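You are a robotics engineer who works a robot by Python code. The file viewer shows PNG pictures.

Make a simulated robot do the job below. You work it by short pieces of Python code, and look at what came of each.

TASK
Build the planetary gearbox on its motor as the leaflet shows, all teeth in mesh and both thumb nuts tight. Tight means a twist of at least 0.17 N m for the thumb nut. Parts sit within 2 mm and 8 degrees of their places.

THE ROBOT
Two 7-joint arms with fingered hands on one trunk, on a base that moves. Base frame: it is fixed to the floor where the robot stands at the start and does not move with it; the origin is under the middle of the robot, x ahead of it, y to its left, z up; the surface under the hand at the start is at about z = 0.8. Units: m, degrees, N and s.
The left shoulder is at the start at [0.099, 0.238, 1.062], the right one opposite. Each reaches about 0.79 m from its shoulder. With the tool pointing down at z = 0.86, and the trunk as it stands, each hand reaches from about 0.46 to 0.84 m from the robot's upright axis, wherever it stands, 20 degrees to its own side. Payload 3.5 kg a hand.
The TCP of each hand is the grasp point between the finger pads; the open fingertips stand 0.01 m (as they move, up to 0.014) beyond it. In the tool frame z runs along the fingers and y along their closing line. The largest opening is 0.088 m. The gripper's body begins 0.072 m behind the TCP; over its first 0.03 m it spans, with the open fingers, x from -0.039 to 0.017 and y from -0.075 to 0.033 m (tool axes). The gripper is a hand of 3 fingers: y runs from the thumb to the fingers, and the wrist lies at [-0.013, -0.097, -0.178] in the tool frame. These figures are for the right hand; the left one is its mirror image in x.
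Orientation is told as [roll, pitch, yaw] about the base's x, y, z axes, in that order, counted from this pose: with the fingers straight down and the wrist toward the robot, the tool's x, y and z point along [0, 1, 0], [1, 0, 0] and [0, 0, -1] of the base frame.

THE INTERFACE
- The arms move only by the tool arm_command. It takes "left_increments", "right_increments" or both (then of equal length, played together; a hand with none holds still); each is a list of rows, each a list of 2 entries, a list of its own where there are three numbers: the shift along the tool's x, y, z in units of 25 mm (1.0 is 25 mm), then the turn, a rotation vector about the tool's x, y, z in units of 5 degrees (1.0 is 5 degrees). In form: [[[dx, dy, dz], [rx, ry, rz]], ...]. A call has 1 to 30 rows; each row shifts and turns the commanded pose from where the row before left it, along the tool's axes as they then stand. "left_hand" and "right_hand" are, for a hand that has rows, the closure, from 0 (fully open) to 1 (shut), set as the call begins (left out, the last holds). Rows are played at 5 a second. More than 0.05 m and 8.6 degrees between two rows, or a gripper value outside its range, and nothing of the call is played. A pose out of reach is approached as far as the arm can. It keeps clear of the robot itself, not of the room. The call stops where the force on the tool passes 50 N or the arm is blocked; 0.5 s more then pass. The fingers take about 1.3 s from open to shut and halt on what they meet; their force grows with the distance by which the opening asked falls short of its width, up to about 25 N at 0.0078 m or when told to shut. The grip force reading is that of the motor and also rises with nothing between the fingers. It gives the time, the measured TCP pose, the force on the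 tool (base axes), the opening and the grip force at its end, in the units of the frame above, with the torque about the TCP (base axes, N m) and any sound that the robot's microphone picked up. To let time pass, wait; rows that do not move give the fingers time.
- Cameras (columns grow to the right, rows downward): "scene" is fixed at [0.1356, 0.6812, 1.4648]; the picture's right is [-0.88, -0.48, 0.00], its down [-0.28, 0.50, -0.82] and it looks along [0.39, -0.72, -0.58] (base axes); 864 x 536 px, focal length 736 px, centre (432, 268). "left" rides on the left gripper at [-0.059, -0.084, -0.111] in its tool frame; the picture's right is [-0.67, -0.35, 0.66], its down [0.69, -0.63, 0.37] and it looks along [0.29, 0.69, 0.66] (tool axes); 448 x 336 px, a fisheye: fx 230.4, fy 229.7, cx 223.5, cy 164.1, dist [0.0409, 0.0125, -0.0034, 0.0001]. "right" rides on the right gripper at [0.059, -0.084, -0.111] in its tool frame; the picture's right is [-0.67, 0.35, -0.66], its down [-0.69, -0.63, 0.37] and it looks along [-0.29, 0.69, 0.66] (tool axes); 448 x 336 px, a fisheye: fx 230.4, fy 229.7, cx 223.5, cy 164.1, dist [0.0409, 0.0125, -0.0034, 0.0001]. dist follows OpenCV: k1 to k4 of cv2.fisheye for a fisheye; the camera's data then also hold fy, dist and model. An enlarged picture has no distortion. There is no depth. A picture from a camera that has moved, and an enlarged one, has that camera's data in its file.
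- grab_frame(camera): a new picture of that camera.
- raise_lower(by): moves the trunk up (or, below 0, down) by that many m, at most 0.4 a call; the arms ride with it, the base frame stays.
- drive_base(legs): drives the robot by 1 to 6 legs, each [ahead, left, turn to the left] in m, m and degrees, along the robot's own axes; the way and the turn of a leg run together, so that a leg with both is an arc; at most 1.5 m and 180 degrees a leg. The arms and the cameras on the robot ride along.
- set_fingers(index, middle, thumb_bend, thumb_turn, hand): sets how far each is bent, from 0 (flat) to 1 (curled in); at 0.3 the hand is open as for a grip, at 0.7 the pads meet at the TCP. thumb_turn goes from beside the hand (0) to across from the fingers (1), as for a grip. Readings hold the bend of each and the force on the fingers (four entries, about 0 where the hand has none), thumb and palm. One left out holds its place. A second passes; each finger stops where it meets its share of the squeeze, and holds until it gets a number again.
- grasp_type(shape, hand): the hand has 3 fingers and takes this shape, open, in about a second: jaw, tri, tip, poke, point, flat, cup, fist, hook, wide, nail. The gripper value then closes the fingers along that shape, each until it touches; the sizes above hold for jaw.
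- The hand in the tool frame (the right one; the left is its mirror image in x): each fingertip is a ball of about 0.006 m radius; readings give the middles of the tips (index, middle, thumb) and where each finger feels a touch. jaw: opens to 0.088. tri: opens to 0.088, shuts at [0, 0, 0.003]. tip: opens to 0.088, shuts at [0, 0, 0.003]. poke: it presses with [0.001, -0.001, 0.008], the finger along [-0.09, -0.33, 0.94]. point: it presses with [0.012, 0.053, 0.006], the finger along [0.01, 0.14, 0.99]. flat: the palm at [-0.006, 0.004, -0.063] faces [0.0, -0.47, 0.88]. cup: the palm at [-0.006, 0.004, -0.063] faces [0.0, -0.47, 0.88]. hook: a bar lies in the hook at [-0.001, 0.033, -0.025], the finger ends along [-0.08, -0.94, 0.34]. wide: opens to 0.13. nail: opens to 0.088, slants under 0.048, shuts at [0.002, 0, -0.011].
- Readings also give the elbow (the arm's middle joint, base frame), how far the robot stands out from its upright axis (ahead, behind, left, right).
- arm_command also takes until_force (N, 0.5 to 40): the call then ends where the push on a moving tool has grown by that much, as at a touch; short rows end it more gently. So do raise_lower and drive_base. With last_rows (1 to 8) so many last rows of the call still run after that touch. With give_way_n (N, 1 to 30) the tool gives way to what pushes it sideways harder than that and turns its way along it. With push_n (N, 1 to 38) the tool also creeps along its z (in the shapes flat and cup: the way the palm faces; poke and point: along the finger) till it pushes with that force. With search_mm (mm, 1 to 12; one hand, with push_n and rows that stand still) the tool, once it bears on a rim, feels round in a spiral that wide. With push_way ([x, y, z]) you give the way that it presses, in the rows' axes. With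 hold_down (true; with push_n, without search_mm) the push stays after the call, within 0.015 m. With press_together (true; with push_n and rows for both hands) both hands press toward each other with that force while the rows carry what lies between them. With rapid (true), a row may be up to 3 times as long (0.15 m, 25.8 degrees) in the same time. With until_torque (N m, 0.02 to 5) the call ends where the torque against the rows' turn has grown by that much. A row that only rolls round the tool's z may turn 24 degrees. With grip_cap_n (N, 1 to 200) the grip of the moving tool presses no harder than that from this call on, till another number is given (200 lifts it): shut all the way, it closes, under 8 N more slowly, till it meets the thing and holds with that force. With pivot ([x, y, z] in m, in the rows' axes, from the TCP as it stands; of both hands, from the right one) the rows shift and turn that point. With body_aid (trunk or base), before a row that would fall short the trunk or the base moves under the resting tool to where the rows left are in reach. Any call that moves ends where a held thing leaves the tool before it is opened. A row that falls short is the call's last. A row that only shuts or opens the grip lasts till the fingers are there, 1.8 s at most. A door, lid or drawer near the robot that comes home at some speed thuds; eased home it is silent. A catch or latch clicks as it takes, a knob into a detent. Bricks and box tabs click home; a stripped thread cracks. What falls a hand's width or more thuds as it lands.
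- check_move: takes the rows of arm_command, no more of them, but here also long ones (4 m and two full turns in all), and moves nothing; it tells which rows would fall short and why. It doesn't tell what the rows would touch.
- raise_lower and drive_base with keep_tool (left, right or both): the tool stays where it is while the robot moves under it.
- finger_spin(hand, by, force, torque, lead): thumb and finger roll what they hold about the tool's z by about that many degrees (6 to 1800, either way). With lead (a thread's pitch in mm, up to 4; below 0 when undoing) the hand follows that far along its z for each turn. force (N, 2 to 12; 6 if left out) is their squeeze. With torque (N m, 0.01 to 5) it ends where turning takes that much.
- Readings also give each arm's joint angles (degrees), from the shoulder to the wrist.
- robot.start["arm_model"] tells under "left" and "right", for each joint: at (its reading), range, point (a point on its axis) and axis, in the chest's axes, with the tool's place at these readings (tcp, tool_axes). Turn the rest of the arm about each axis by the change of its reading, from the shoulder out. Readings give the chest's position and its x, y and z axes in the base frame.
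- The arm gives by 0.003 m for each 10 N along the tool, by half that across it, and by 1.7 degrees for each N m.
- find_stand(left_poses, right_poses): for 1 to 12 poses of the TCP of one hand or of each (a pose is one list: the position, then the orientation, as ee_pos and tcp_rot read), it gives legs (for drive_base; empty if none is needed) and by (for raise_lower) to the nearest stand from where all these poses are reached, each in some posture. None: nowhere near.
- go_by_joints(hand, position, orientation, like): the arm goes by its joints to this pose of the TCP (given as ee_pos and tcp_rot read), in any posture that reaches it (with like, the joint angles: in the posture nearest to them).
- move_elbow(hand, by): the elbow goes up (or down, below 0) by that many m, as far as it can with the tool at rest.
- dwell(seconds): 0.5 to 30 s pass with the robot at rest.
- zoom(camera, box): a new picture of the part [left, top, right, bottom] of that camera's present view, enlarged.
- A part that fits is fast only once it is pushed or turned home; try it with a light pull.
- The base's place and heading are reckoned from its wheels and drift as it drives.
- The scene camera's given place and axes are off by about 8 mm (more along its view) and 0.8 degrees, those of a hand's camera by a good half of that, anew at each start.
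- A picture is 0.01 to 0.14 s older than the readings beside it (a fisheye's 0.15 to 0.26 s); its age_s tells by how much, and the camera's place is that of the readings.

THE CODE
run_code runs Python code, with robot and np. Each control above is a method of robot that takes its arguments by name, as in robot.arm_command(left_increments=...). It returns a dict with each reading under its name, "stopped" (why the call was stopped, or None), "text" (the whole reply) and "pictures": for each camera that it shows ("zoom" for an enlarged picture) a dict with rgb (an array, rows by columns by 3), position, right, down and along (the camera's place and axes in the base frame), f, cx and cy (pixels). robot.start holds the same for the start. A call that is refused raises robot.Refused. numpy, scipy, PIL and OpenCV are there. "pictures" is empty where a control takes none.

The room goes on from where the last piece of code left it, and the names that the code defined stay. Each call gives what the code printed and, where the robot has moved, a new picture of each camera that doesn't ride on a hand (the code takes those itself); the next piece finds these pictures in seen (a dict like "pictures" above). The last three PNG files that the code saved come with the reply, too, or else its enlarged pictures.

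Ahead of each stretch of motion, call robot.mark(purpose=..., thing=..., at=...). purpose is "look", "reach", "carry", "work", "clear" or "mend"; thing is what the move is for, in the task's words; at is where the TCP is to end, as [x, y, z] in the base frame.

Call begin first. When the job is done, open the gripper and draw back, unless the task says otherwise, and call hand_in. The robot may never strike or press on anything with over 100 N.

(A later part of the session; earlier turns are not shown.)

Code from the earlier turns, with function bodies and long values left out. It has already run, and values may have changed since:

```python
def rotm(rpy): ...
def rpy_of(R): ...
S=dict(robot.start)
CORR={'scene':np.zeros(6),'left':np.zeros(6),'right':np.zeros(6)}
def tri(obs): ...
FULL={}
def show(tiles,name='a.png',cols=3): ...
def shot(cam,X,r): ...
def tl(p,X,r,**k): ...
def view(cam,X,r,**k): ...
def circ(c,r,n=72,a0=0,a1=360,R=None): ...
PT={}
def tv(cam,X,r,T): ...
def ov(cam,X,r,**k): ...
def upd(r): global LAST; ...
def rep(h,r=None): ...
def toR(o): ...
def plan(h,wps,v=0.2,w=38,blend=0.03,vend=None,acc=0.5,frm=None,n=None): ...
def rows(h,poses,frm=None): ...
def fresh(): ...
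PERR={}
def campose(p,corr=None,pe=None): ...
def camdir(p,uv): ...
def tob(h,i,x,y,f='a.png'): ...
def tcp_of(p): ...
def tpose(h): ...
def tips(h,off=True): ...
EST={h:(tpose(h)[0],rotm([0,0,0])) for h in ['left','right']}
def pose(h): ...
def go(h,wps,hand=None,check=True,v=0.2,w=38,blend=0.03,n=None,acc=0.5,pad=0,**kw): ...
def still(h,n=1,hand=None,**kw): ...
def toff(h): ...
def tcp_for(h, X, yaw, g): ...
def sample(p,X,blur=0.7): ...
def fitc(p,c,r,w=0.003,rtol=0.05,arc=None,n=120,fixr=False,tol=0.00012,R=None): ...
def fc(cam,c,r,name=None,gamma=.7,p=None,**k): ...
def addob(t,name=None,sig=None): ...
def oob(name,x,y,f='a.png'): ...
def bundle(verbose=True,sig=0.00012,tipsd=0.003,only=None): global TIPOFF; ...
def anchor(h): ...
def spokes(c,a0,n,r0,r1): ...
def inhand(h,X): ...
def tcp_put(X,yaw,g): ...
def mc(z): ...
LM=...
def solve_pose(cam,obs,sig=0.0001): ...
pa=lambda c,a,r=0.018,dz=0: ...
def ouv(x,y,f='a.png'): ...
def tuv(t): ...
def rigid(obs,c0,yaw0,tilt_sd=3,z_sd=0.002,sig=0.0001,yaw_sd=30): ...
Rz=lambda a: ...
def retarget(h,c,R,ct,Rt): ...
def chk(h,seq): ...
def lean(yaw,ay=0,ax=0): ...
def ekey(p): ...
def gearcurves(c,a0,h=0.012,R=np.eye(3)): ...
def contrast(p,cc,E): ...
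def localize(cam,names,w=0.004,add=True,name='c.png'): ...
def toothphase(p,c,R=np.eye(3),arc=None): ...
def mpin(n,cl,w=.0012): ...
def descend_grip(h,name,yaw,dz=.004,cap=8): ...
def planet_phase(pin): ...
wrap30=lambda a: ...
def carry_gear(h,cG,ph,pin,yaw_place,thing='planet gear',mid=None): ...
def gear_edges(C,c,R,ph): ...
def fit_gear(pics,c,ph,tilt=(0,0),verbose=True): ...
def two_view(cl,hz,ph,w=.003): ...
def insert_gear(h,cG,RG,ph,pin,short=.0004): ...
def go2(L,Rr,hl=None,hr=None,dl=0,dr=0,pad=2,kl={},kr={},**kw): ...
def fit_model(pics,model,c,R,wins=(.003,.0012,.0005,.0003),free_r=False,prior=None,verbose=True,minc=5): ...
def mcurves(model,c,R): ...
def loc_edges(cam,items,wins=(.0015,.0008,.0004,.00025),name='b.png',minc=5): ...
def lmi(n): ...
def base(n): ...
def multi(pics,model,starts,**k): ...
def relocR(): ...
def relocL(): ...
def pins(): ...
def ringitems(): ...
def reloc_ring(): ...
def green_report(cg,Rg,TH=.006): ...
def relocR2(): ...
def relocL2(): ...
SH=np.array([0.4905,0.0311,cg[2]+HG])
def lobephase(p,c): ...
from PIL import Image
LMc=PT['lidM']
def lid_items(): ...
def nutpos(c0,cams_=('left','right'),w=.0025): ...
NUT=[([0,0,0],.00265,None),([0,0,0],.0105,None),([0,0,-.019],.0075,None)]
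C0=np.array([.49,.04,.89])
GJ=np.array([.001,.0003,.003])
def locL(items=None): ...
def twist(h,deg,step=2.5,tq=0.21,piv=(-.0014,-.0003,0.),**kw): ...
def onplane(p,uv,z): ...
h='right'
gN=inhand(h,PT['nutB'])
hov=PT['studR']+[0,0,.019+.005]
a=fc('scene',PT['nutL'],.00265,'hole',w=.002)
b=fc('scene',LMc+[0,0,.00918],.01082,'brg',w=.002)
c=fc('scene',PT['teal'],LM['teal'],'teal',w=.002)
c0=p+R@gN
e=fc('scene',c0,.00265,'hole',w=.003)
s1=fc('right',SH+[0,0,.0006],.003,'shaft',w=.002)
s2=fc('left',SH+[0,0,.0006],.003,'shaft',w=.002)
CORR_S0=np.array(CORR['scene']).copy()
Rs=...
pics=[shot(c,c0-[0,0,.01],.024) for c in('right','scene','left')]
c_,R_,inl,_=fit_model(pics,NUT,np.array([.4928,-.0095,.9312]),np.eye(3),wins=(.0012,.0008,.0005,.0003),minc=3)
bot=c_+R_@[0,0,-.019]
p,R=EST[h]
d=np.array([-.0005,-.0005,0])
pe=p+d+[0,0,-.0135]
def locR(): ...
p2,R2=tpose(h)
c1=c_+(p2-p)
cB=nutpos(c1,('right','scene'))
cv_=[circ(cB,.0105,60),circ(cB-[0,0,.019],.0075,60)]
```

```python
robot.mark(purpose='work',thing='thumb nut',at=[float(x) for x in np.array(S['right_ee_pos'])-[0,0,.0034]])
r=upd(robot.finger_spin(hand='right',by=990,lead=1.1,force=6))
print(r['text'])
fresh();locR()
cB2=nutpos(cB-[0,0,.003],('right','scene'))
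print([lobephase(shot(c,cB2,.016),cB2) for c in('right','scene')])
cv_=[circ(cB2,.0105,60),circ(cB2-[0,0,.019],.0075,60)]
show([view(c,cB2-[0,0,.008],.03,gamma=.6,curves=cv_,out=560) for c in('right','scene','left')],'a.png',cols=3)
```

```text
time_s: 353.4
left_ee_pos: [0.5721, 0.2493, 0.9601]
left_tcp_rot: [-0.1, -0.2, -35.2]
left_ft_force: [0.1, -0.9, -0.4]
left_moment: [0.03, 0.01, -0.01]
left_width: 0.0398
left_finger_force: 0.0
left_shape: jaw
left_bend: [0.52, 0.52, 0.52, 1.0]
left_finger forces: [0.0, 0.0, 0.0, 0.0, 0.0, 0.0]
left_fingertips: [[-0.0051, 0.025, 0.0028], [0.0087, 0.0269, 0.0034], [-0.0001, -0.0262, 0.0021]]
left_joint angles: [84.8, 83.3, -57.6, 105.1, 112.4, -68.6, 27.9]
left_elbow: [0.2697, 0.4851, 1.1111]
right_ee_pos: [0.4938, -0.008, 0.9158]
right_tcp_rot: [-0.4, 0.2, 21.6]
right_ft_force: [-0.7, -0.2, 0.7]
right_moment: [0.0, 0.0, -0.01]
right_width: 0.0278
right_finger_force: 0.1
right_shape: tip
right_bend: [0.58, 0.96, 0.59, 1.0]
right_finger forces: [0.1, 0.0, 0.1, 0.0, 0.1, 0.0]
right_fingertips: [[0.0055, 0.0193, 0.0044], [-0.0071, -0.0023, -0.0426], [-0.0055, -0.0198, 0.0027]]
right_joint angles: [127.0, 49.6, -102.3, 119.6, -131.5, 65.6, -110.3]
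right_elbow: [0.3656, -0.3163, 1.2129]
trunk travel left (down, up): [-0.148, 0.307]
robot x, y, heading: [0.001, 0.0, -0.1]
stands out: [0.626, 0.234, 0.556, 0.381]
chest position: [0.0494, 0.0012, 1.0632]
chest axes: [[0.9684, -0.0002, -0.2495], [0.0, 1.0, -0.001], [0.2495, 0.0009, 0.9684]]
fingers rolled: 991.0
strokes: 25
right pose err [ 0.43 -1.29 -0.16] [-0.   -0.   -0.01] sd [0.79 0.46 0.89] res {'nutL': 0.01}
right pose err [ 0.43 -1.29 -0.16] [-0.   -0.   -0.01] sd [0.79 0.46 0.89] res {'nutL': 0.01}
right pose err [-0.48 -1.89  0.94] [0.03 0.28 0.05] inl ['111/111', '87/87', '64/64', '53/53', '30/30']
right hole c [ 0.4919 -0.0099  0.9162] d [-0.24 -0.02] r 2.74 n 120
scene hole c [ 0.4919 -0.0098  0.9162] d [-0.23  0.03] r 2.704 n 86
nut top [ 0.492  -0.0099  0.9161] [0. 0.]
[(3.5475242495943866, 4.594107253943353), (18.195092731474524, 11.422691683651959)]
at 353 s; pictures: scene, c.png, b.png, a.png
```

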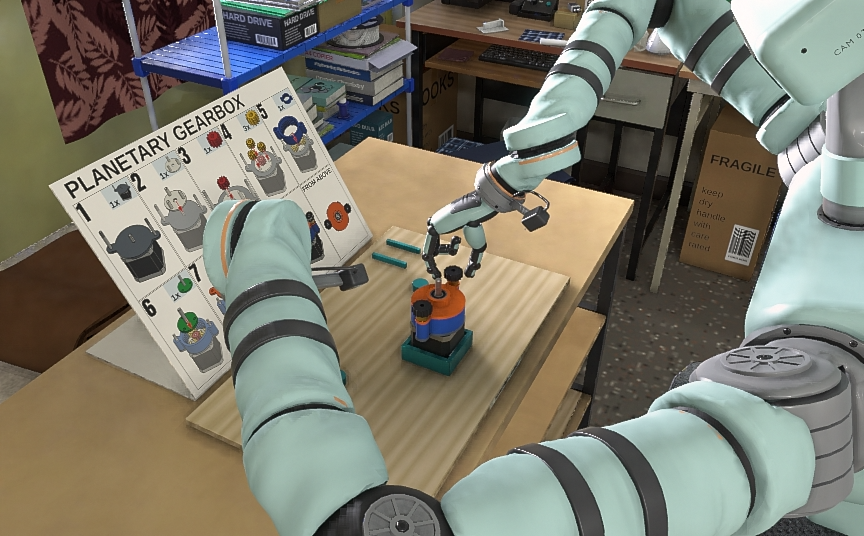

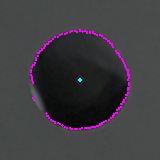

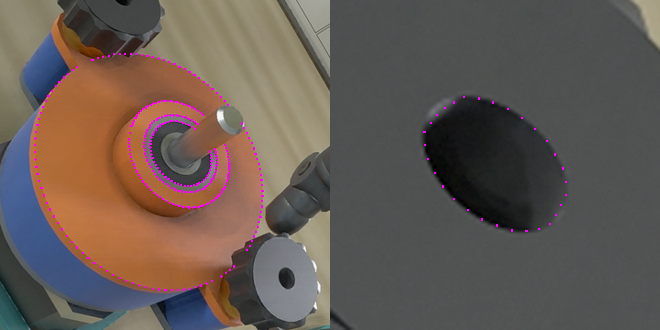

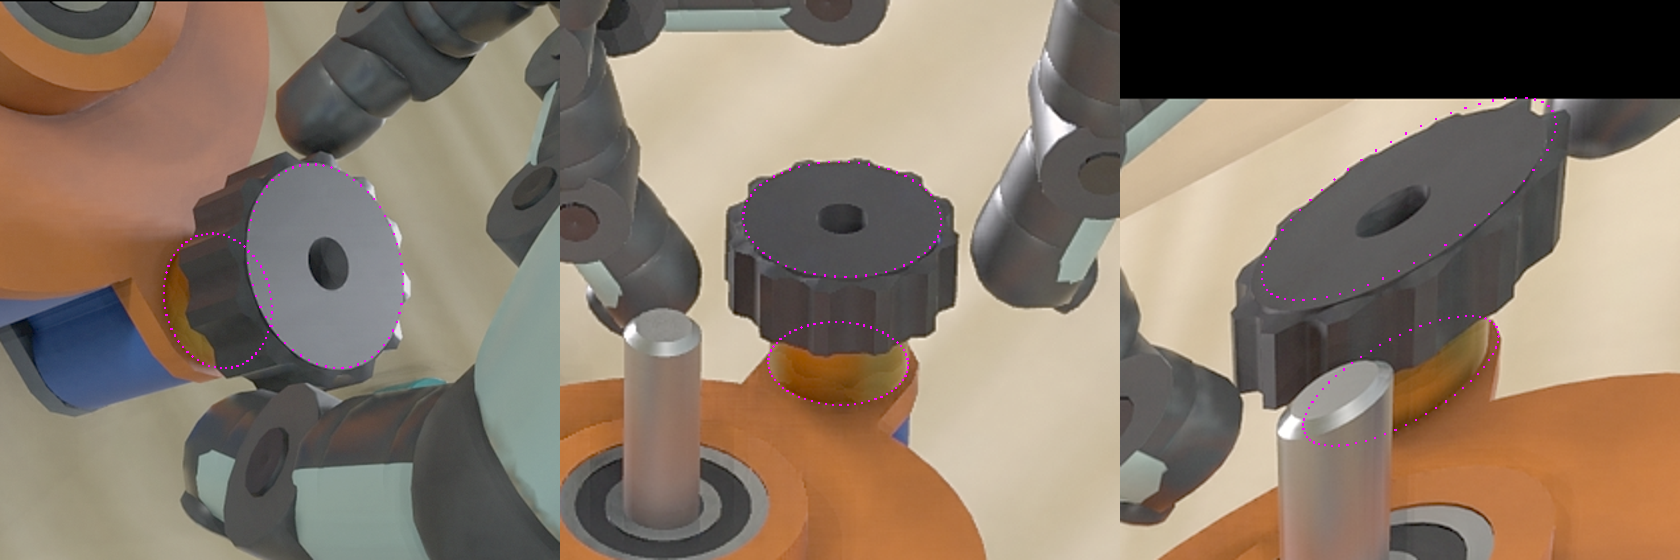

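```python
r=upd(robot.finger_spin(hand='right',by=400,lead=0.8,force=6))
print('\n'.join(l for l in r['text'].split('\n') if not l.startswith('left')))
fresh();locR()
cB3=nutpos(cB2,('right','scene'))
print([lobephase(shot(c,cB3,.016),cB3) for c in('right','scene')])
cv_=[circ(cB3,.0105,60),circ(cB3-[0,0,.019],.0075,60)]
show([view(c,cB3-[0,0,.008],.03,gamma=.6,curves=cv_,out=560) for c in('right','scene','left')],'a.png',cols=3)
```

```text
time_s: 403.5
right_ee_pos: [0.5015, -0.0091, 0.9151]
right_tcp_rot: [0.9, -0.3, -102.1]
right_ft_force: [-0.2, -0.5, 0.3]
right_mean force: [4.33, 0.56, -0.68]
right_moment: [-0.02, -0.03, -0.01]
right_width: 0.0278
right_finger_force: 0.1
right_shape: tip
right_bend: [0.57, 0.93, 0.57, 1.0]
right_finger forces: [0.0, 0.0, 0.0, 0.0, 0.0, 0.0]
right_fingertips: [[-0.0001, 0.0201, 0.0036], [-0.0074, -0.0021, -0.0398], [0.0003, -0.0215, 0.0022]]
right_joint angles: [131.0, 17.7, -109.8, 72.0, -105.1, 129.0, -56.4]
right_elbow: [0.373, -0.1492, 1.1932]
trunk travel left (down, up): [-0.148, 0.307]
robot x, y, heading: [0.001, 0.0, -0.1]
stands out: [0.626, 0.234, 0.557, 0.301]
chest position: [0.0492, 0.0025, 1.064]
chest axes: [[0.9683, -0.0004, -0.2496], [0.0, 1.0, -0.0017], [0.2496, 0.0016, 0.9683]]
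fingers rolled: 319.0
strokes: 9
stopped: it turns too hard, or the strokes slip, at about 0.22 N m
no landmarks
right pose err [-0.56 -0.28 -1.34] [-0.    1.57  0.  ] inl ['51/52', '69/70', '37/37', '28/28']
right hole c [ 0.4923 -0.0077  0.9161] d [0.33 2.15] r 2.59 n 78
scene hole c [ 0.4922 -0.0115  0.9161] d [ 0.25 -1.68] r 2.047 n 41
nut top [ 0.4917 -0.0088  0.9167] [0.0013 0.0013]
[(10.28082693802871, 5.024276264597184), (17.574285307382134, 5.733148352797124)]
at 404 s; pictures: scene, b.png, a.png
```

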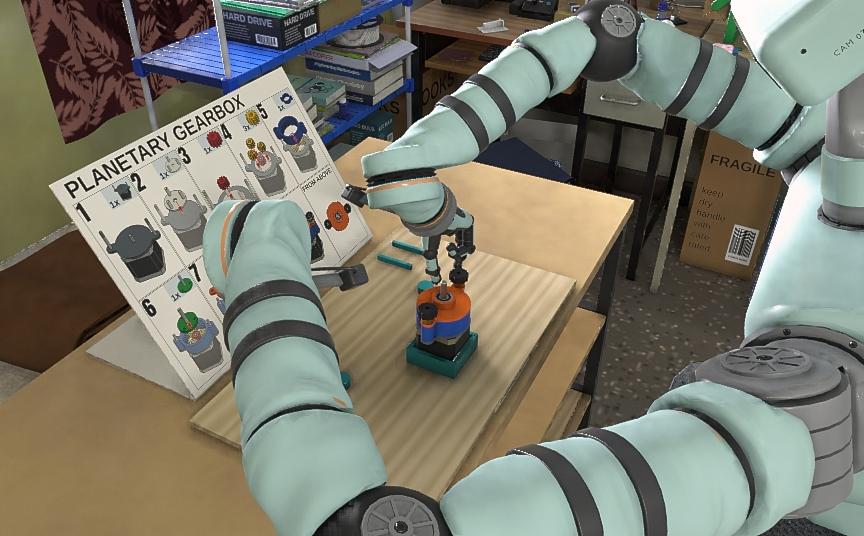

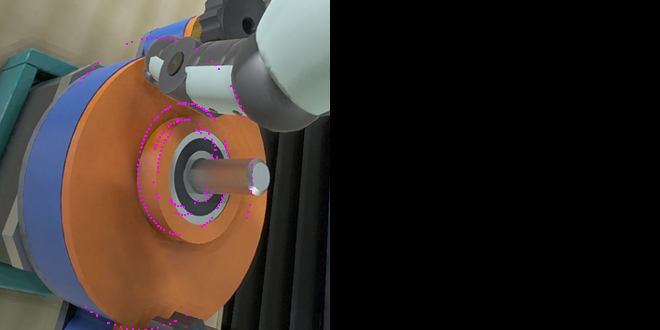

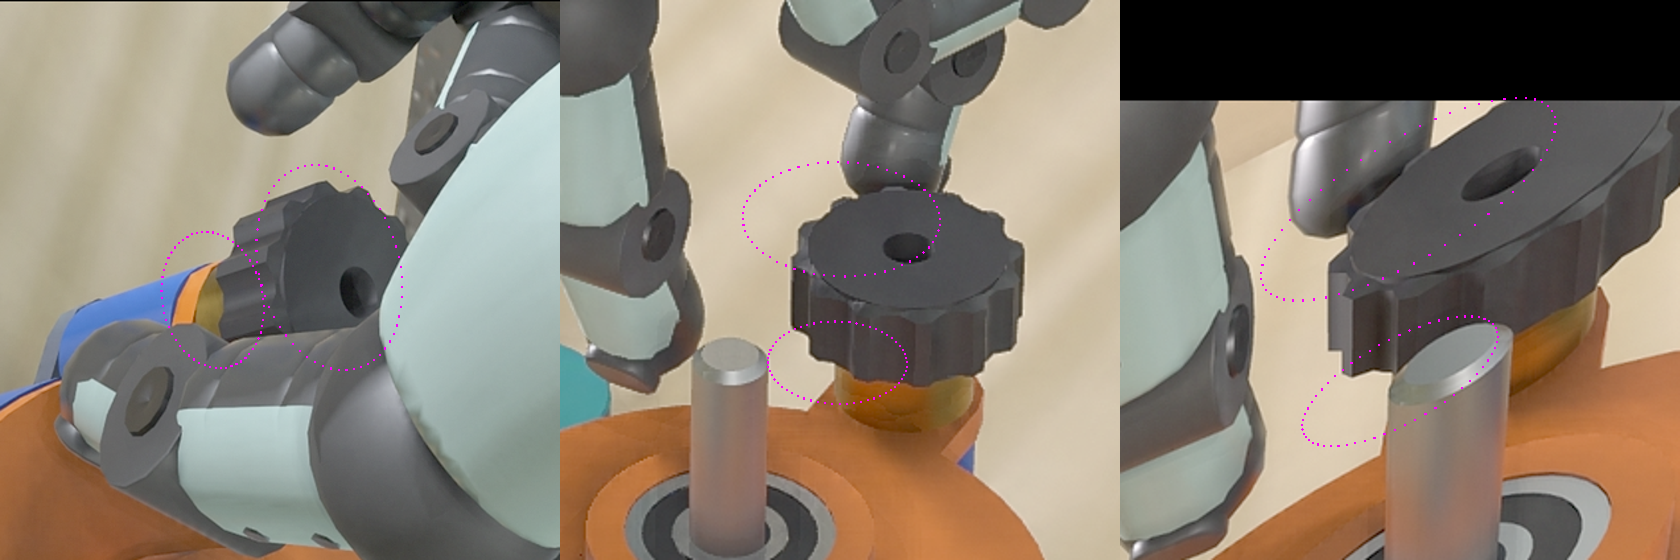

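```python
CORR['scene']=CORR_S0.copy()
sh=np.array([-.007,.001,0])
tt=[fc('scene',PT['nutL']+sh,.00265,'nutL',w=.005),fc('scene',np.array([.492,-.0099,.9158])+sh,.00265,'nutR',w=.005),fc('scene',LMc+[0,0,.00918]+sh,.01082,'brg',w=.005),fc('scene',PT['teal']+sh,LM['teal'],'teal',w=.006)]
show(tt,'a.png',cols=4)
show([view('scene',C0,.1,gamma=.7,out=640),view('left',C0,.09,gamma=.7,out=640)],'b.png',cols=2)
Image.fromarray(FULL['right']['rgb']).resize((896,672)).save('r.png')
PERR.pop(ekey(FULL['right']),None);print(tips('right'),tpose('right')[0])
```

```text
scene nutL c [0.4832 0.0735 0.9158] d [-0.43  0.89] r 2.725 n 108
scene nutR c [ 0.4843 -0.0082  0.9158] d [-0.75  0.68] r 2.72 n 101
scene brg c [0.4832 0.0327 0.9056] d [-0.8   0.74] r 10.785 n 92
scene teal c [ 0.571  -0.0754  0.8215] d [-1.14 -0.06] r 11.497 n 79
[[ 0.4985 -0.0298  0.9094]
 [ 0.4956 -0.0062  0.9526]
 [ 0.5077  0.0108  0.9106]] [ 0.5013 -0.0099  0.9155]
at 404 s; pictures: a.png, b.png, r.png
```

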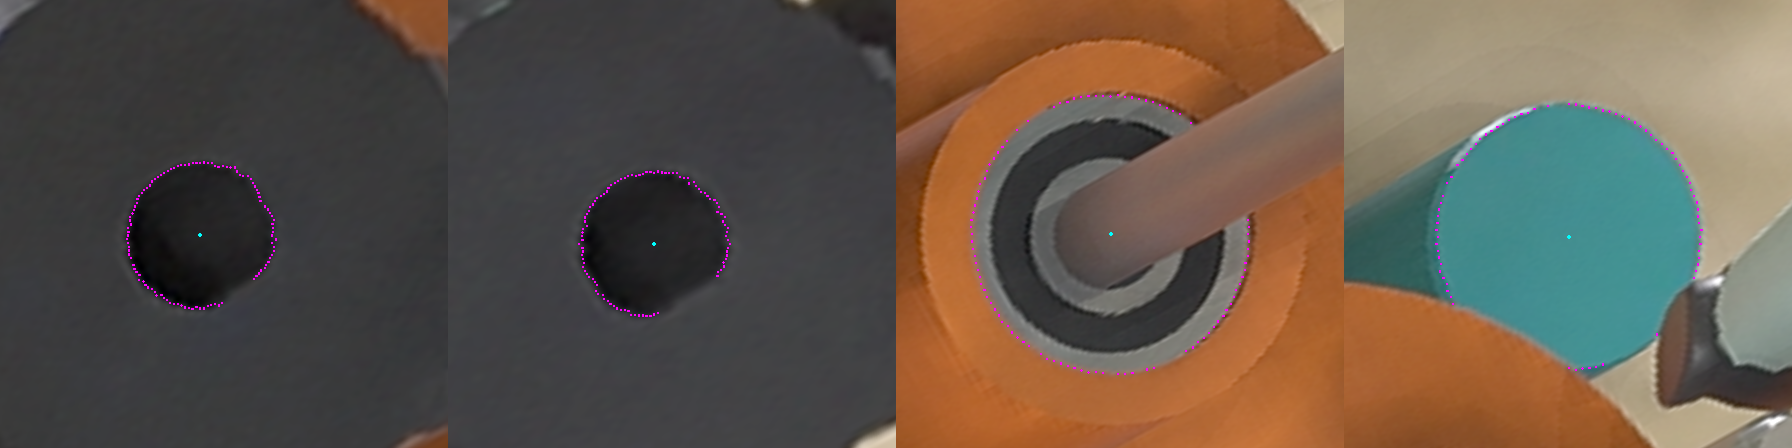

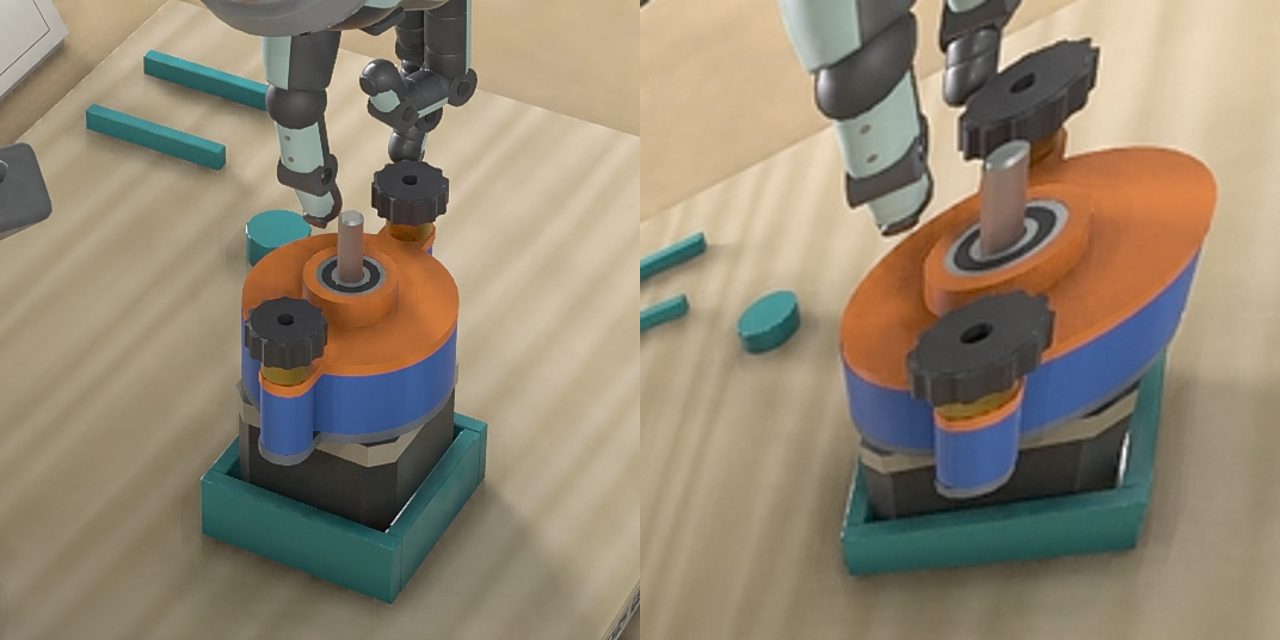

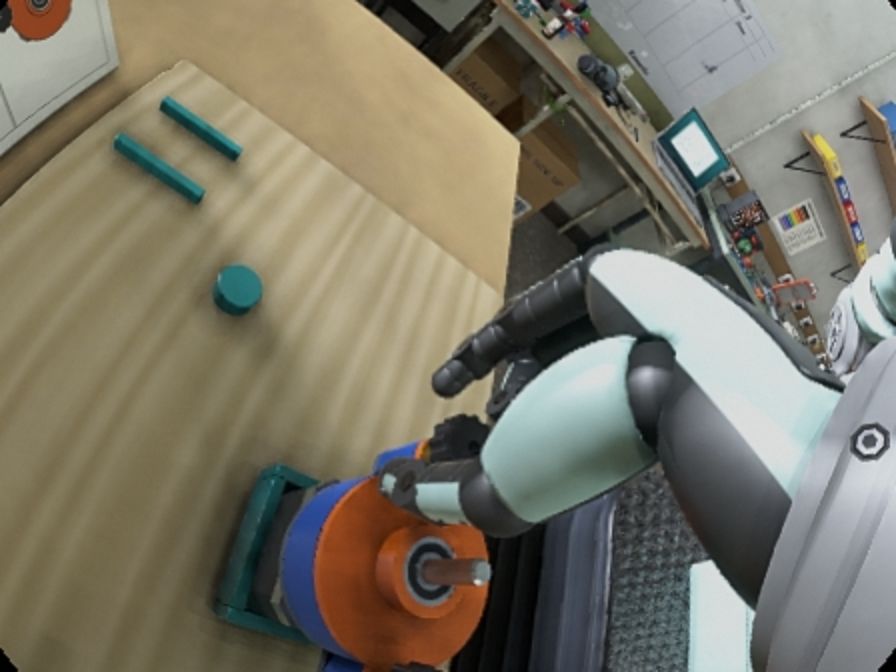

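```python
PT['nutL']=tt[0]['cc'].copy();PT['nutR']=tt[1]['cc'].copy();LM['nutR']=.00265
LMc=np.r_[tt[2]['cc'][:2],LMc[2]];PT['lidM']=LMc;PT['teal']=tt[3]['cc'].copy();PT['teal2']=PT['teal2']+[-.0069,.0012,0]
h='right';p,R=tpose(h);EST[h]=(p,rotm(S['right_tcp_rot']))
Y4=20;GJr=GJ*[-1,1,1]
tg=tcp_for(h,PT['nutR']-[0,0,.005],Y4,GJr);hv=tg+[0,0,.028];print(p,tg)
robot.mark(purpose='mend',thing='thumb nut',at=[float(x) for x in tg])
go(h,[(p+[0,0,.029],-100),(hv,Y4)],v=.08,w=40,blend=.008,hand=0.56,pad=1)
upd(robot.grasp_type(shape='jaw',hand='right'));rep(h)
fresh()
localize('right',['nutL','nutR','teal2'],add=False)
loc_edges('right',lid_items()+[lmi('nutL'),lmi('nutR')],name='b.png')
print(tpose(h)[0]-hv)
cB4=nutpos(PT['nutR'],('right','scene'))
Image.fromarray(FULL['right']['rgb']).resize((896,672)).save('r.png')
```

```text
[ 0.5013 -0.0099  0.9155] [ 0.4843 -0.0088  0.9164]
19 rows t=407.5 stop=None pos=[0.4834, -0.008, 0.9435] rot=[0.1, -0.3, 20.1] F=[0.7, 0.4, 0.6] M=[-0.04, -0.03, 0.01] w=0.037 grip=0.0 ff=[0.0, 0.0, 0.0, 0.1, 0.0, 0.1]
   tips=[[0.0, 0.0249, 0.0045], [-0.0074, -0.0021, -0.0398], [-0.0009, -0.0261, 0.0016]] q=[131.5, 50.8, -102.5, 121.0, -127.3, 66.0, -109.7]
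t=408.4 stop=None pos=[0.4835, -0.0079, 0.9434] rot=[0.2, -0.1, 19.9] F=[-0.2, 0.7, 0.0] M=[0.03, -0.01, -0.01] w=0.0802 grip=0.1 ff=[0.0, 0.1, 0.1, 0.1, 0.0, 0.0]
   tips=[[0.0055, 0.0487, 0.0018], [-0.009, 0.0442, 0.0037], [0.0002, -0.0501, 0.0005]] q=[131.5, 50.8, -102.5, 120.9, -127.3, 66.1, -109.6]
right pose err [-0.87 -0.63  0.5 ] [0.12 0.39 0.26] sd [0.2  0.1  0.27] res {'nutL': 0.09, 'nutR': 0.03, 'teal2': 0.07}
right pose err [-0.88 -0.63  0.51] [0.12 0.39 0.26] sd [0.2  0.1  0.27] res {'nutL': 0.09, 'nutR': 0.03, 'teal2': 0.07}
right pose err [-0.88 -0.58  0.42] [-0.02  0.47  0.05] inl ['114/114', '97/98', '64/64', '52/52', '29/30', '30/30']
[-0.0004 -0.0014  0.0011]
right hole c [ 0.4842 -0.0082  0.9158] d [-0.07  0.01] r 2.738 n 120
scene hole c [ 0.4842 -0.0082  0.9158] d [-0.01  0.02] r 2.705 n 100
nut top [ 0.4842 -0.0082  0.9158] [0. 0.]
at 408 s; pictures: scene, c.png, b.png, r.png
```

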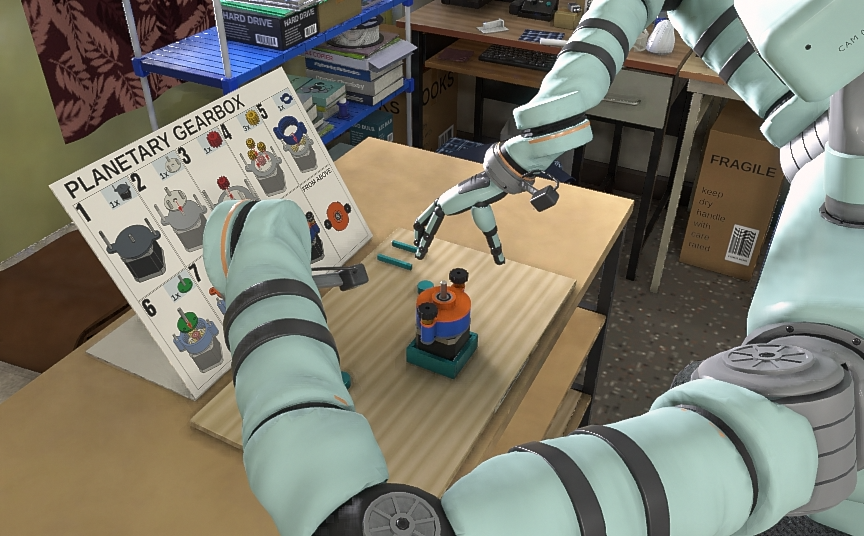

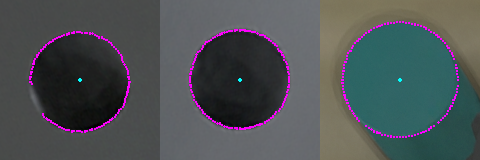

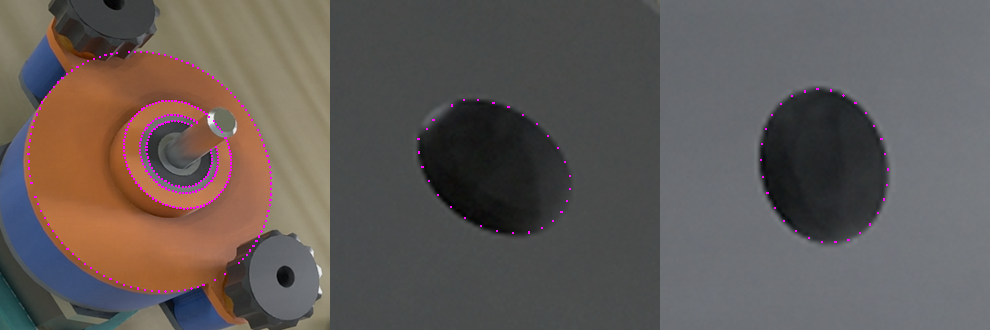

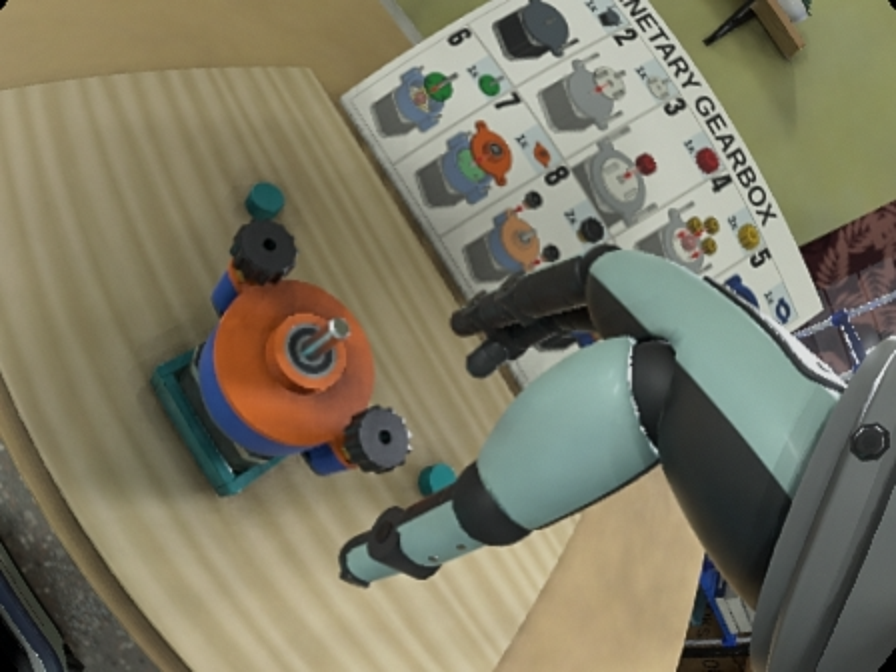

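```python
phR0=[lobephase(shot(c,cB4,.016),cB4) for c in('right','scene')];print(phR0)
phL0=[lobephase(shot(c,PT['nutL'],.016),PT['nutL']) for c in('right','scene')];print('L',phL0)
O0=ov('right',cB4,.015,gamma=.6);O0s=ov('scene',cB4,.015,gamma=.6)
anchor(h);p0=EST[h][0]
robot.mark(purpose='reach',thing='thumb nut',at=[float(x) for x in tg])
go(h,[(np.r_[tg[:2],(p0[2]*2+tg[2])/3],Y4),(tg,Y4)],v=.04,blend=.004,hand=0.58,pad=2)
fresh()
def locR():
    PERR.pop(ekey(FULL['right']),None)
    localize('right',['nutL','nutR'],add=False)
    loc_edges('right',lid_items()+[lmi('nutL'),lmi('nutR')],name='b.png')
locR()
T=tips(h);print(T-cB4,tpose(h)[0]-tg)
show([tv('right',cB4,.03,T),tv('scene',cB4,.035,T)],'a.png',cols=2)
```

```text
[(19.852394690802463, 2.532942928590988), (5.04027477365745, 11.419713247087758)]
L [(1.2097556260376654, 4.751882200991463), (29.637543565836058, 0.6804237033772891)]
6 rows t=410.2 stop=None pos=[0.4838, -0.0083, 0.9162] rot=[0.2, -0.1, 19.9] F=[-0.7, -0.5, 0.8] M=[0.0, 0.02, 0.03] w=0.036 grip=0.0 ff=[0.1, 0.1, 0.1, 0.0, 0.0, 0.1]
   tips=[[0.0055, 0.0212, 0.0024], [-0.0085, 0.0227, 0.0033], [0.0006, -0.0248, 0.003]] q=[128.2, 48.9, -104.0, 121.3, -132.9, 65.5, -105.5]
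right pose err [-0.51 -0.33  0.68] [0.01 0.   0.  ] sd [0.19 0.08 0.21] res {'nutL': 0.01, 'nutR': 0.01}
right pose err [-0.51 -0.33  0.68] [0.01 0.   0.  ] sd [0.19 0.08 0.21] res {'nutL': 0.01, 'nutR': 0.01}
right pose err [-0.55 -0.41  0.67] [0.05 0.52 0.02] inl ['112/112', '89/89', '64/64', '53/53', '30/30', '27/30']
[[ 0.0169  0.0124 -0.0042]
 [ 0.0231 -0.0003 -0.0051]
 [-0.0246 -0.008  -0.0045]] [-0.0005 -0.0009  0.0003]
at 410 s; pictures: scene, c.png, b.png, a.png
```

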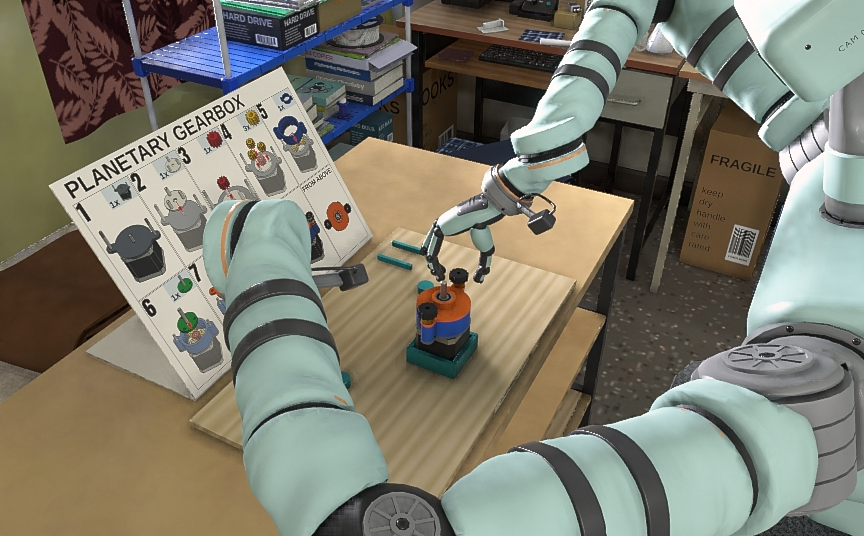

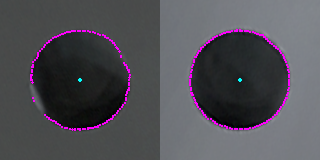

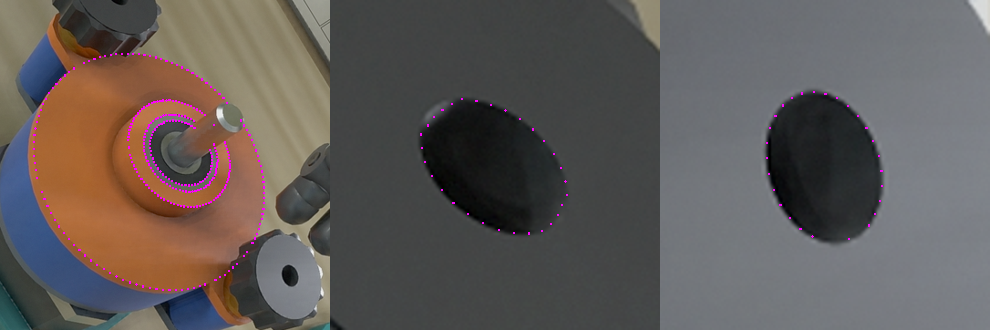

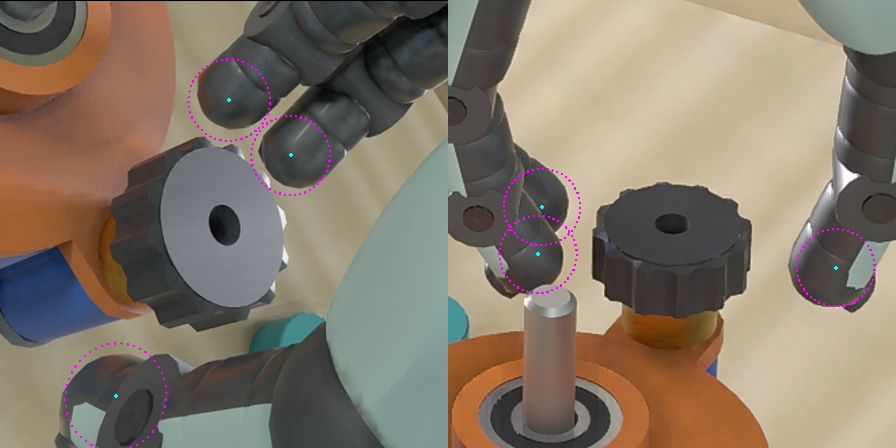

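```python
anchor(h);p,R=EST[h]
go(h,[(p+[.0004,.0008,-.0008],R)],v=.01,hand=1.0,grip_cap_n=18,pad=5)
print([l for l in LAST['text'].split('\n') if l.startswith('right_mean') or l.startswith('right_touch')])
piv=inhand(h,cB4);print(piv)
robot.mark(purpose='work',thing='thumb nut',at=[float(x) for x in EST[h][0]])
r=twist(h,40,piv=(piv[0],piv[1],0.))
fresh()
T=tips(h)
show([tv('right',cB4,.03,T),tv('scene',cB4,.035,T)],'a.png',cols=2)
```

```text
6 rows t=411.9 stop=None pos=[0.4846, -0.0058, 0.9139] rot=[0.2, -0.2, 19.9] F=[-0.2, 0.7, -0.3] M=[-0.01, 0.0, -0.02] w=0.0176 grip=14.9 ff=[8.7, 4.8, 0.0, 0.0, 12.1, 0.1]
   tips=[[0.0049, 0.0126, 0.0017], [-0.0093, 0.0131, 0.0025], [0.0007, -0.0163, 0.0019]] q=[128.1, 48.6, -104.0, 121.1, -133.1, 65.6, -105.3]
['right_mean force: [-0.47, 0.48, 0.0]', 'right_touch: [[0.0028, 0.0108, 0.0033], [-0.0076, 0.0099, 0.0022], [0.0003, -0.0128, 0.0015]]']
[0.0006 0.0002 0.0001]
t=418.0 stop=stopped in row 16 (right hand): the torque grew by the amount asked; the commanded pose is now the measured one pos=[0.4879, -0.0048, 0.9143] rot=[0.2, 0.0, -18.5] F=[9.4, 3.9, -0.2] M=[-0.07, 0.0, 0.02] w=0.0112 grip=18.0 ff=[7.9, 8.3, 0.0, 0.1, 9.3, 0.0]
   tips=[[0.0037, 0.0059, 0.0028], [-0.0105, 0.01, 0.0032], [0.0107, -0.0013, -0.0025]] q=[132.9, 35.9, -104.8, 113.3, -129.2, 91.4, -82.3]
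['right_touch: [[0.0032, 0.0045, 0.0012], [-0.0089, 0.0076, 0.0032], [0.0059, -0.0013, -0.003]]']
at 418 s; pictures: scene, a.png
```

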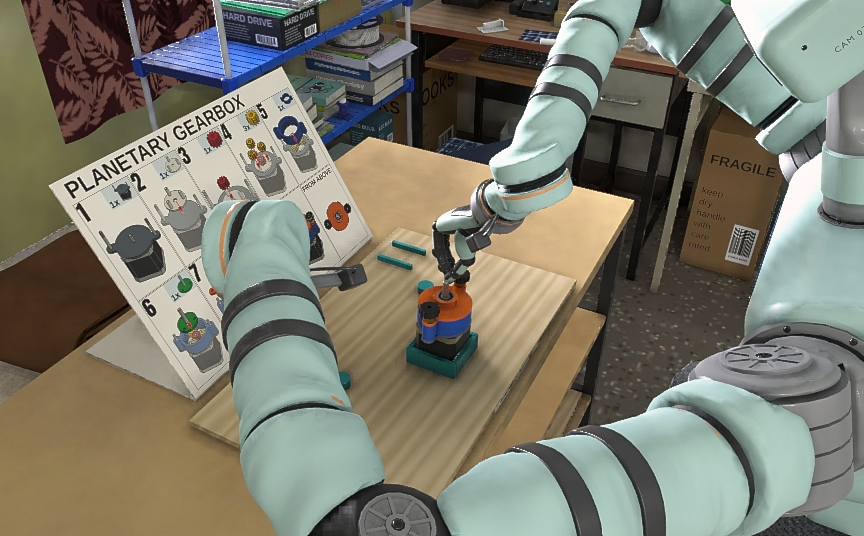

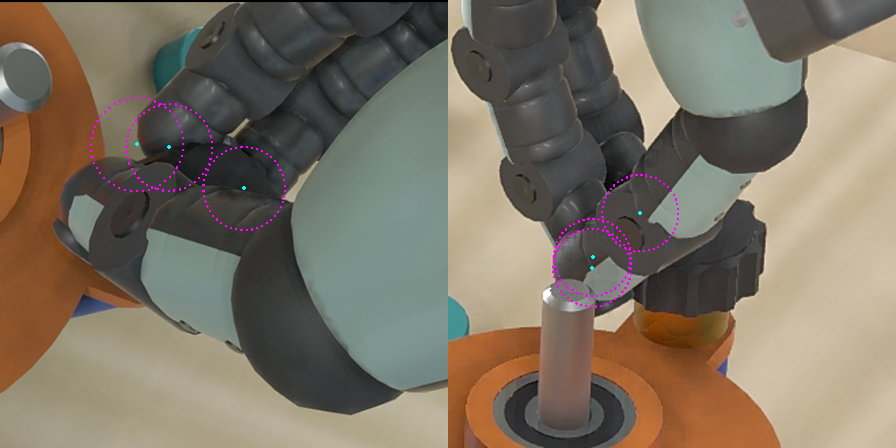

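```python
robot.mark(purpose='mend',thing='thumb nut',at=[float(x) for x in S['right_ee_pos']])
still(h,1,hand=0.55)
fresh()
tt=[fc('scene',PT['nutL'],.00265,'nutL',w=.004),fc('scene',PT['nutR'],.00265,'nutR',w=.004),fc('scene',LMc+[0,0,.00918],.01082,'brg',w=.004),fc('scene',PT['teal'],LM['teal'],'teal',w=.004)]
cR=tt[1]['cc']
print(phR0,[lobephase(shot(c,cR,.016),cR) for c in('scene',)])
O1s=ov('scene',cR,.015,gamma=.6)
show([O0s,O1s,view('scene',cR,.035,gamma=.7),view('right',cR,.03,gamma=.7)],'a.png',cols=2)
```

```text
t=419.6 stop=None pos=[0.4868, -0.004, 0.9138] rot=[0.2, 0.1, -18.5] F=[0.0, -0.4, 1.0] M=[0.01, 0.0, -0.02] w=0.0402 grip=0.1 ff=[0.0, 0.1, 0.1, 0.0, 0.0, 0.0]
   tips=[[0.0047, 0.0267, 0.0039], [-0.0085, 0.026, 0.0039], [-0.0009, -0.0269, 0.0022]] q=[132.8, 35.7, -104.8, 112.9, -128.9, 91.3, -82.6]
scene nutL c [0.4831 0.0736 0.9158] d [-0.11  0.06] r 2.724 n 104
scene nutR c [ 0.485  -0.0081  0.9158] d [0.73 0.1 ] r 2.722 n 97
scene brg c [0.4835 0.0328 0.9056] d [0.29 0.03] r 10.787 n 90
scene teal c [ 0.5709 -0.0754  0.8215] d [-0.06 -0.07] r 11.512 n 85
[(19.852394690802463, 2.532942928590988), (5.04027477365745, 11.419713247087758)] [(3.3041221865475734, 12.157647504755946)]
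at 420 s; pictures: scene, a.png
```

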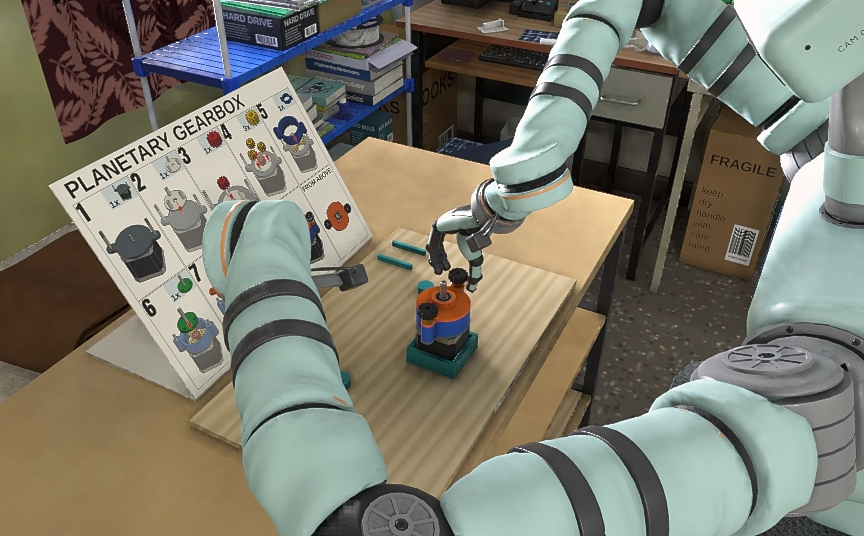

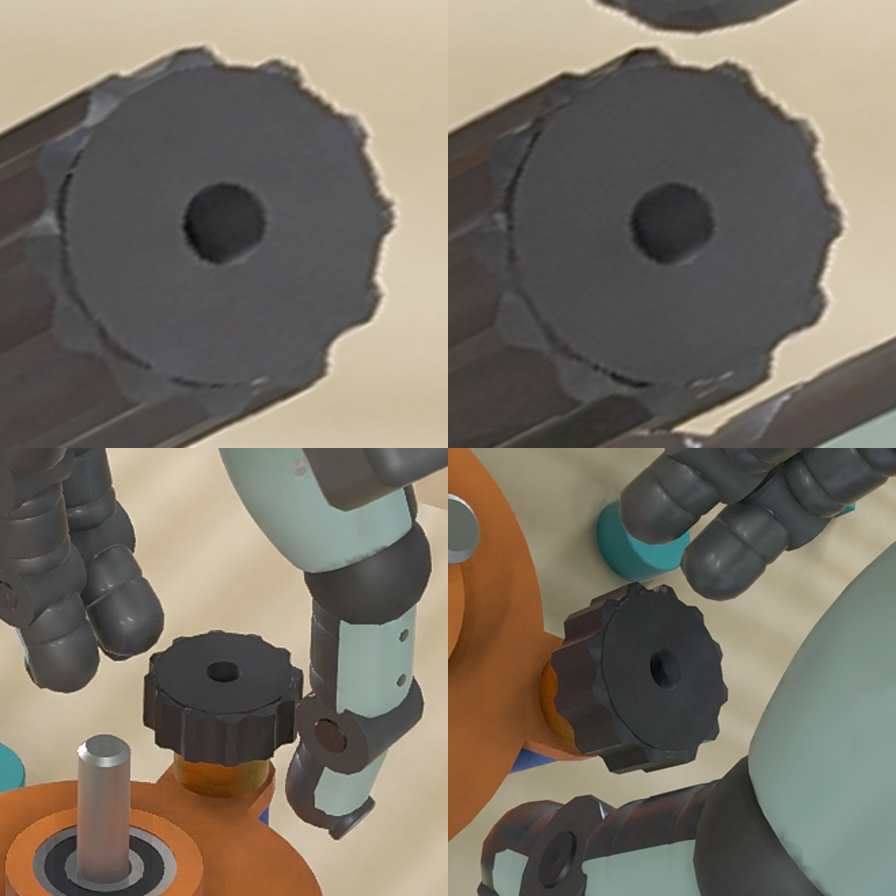

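```python
PT['nutL']=tt[0]['cc'].copy();PT['nutR']=cR.copy();LMc=np.r_[tt[2]['cc'][:2],LMc[2]];PT['lidM']=LMc
PERR.pop(ekey(FULL['right']),None)
localize('right',['nutR','teal'],add=False)
loc_edges('right',lid_items()+[lmi('nutR')],name='b.png')
p,R=tpose(h);print(p,rpy_of(R),'nut in tool',R.T@(cR-p))
T=tips(h);print((T-cR)@R)
show([tv('right',cR,.035,T),tv('scene',cR,.04,T),tv('left',cR,.04,T)],'a.png',cols=3)
```

```text
right pose err [-0.15 -0.7   0.46] [-0.  0.  0.] sd [0.48 0.74 0.93] res {'nutR': 0.01}
right pose err [-0.15 -0.7   0.46] [-0.  0.  0.] sd [0.48 0.74 0.93] res {'nutR': 0.01}
right pose err [-0.4  -0.35  0.71] [-0.    0.2   0.02] inl ['106/106', '93/93', '70/70', '52/52', '18/26']
[ 0.4859 -0.0058  0.9154] [  0.0762   0.1729 -18.5073] nut in tool [-0.0025 -0.0002 -0.0004]
[[ 0.0087  0.0267  0.0069]
 [-0.0045  0.026   0.0069]
 [ 0.0031 -0.0269  0.0052]]
at 420 s; pictures: c.png, b.png, a.png
```

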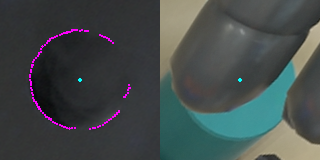

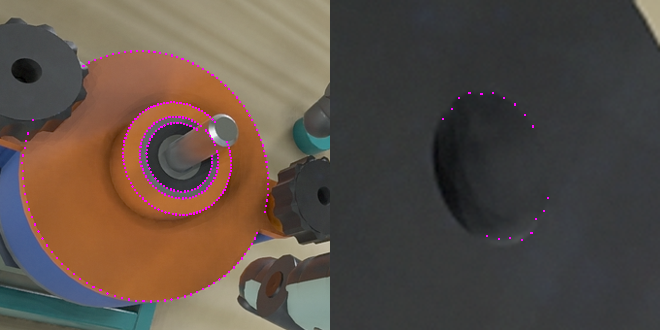

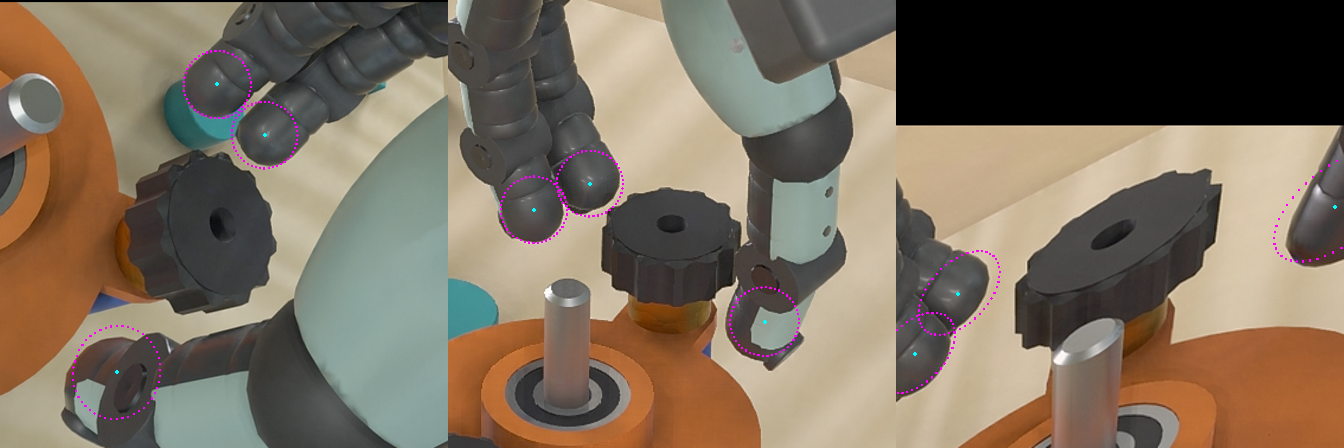

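```python
EST[h]=(p,rotm(S['right_tcp_rot']));R=EST[h][1]
pn=p+R@np.array([-.004,-.0002,-.0004])
robot.mark(purpose='reach',thing='thumb nut',at=[float(x) for x in pn])
go(h,[(pn,R)],v=.02,hand=0.62,pad=2)
fresh()
PERR.pop(ekey(FULL['right']),None)
localize('right',['nutR'],add=False)
loc_edges('right',lid_items()+[lmi('nutR')],name='b.png')
p,R=tpose(h);print(p,rpy_of(R),'nut in tool',R.T@(cR-p))
T=tips(h);print((T-cR)@R)
show([tv('right',cR,.035,T),tv('scene',cR,.04,T),tv('left',cR,.04,T)],'a.png',cols=3)
```

```text
4 rows t=421.0 stop=None pos=[0.4822, -0.0082, 0.9152] rot=[0.2, 0.1, -18.5] F=[-0.3, 0.6, -0.4] M=[-0.03, -0.01, 0.0] w=0.0348 grip=0.1 ff=[0.0, 0.0, 0.0, 0.0, 0.0, 0.0]
   tips=[[0.0053, 0.0233, 0.0024], [-0.0096, 0.0228, 0.003], [0.0002, -0.023, 0.002]] q=[133.0, 36.5, -104.9, 114.3, -129.2, 91.4, -82.0]
right pose err [-2.35 -0.85 -0.2 ] [-0.  0. -0.] sd [0.55 0.76 0.99] res {'nutR': 0.01}
right pose err [-2.35 -0.85 -0.2 ] [-0.  0. -0.] sd [0.55 0.76 0.99] res {'nutR': 0.01}
right pose err [-2.21 -0.96 -0.56] [-0.01  0.17  0.13] inl ['108/108', '92/92', '68/68', '52/52', '24/29']
[ 0.4817 -0.0094  0.9158] [  0.0731   0.182  -18.3285] nut in tool [ 0.0022  0.0027 -0.    ]
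[[ 0.0047  0.0204  0.005 ]
 [-0.0102  0.0199  0.0056]
 [-0.0004 -0.0259  0.0046]]
at 421 s; pictures: scene, c.png, b.png, a.png
```

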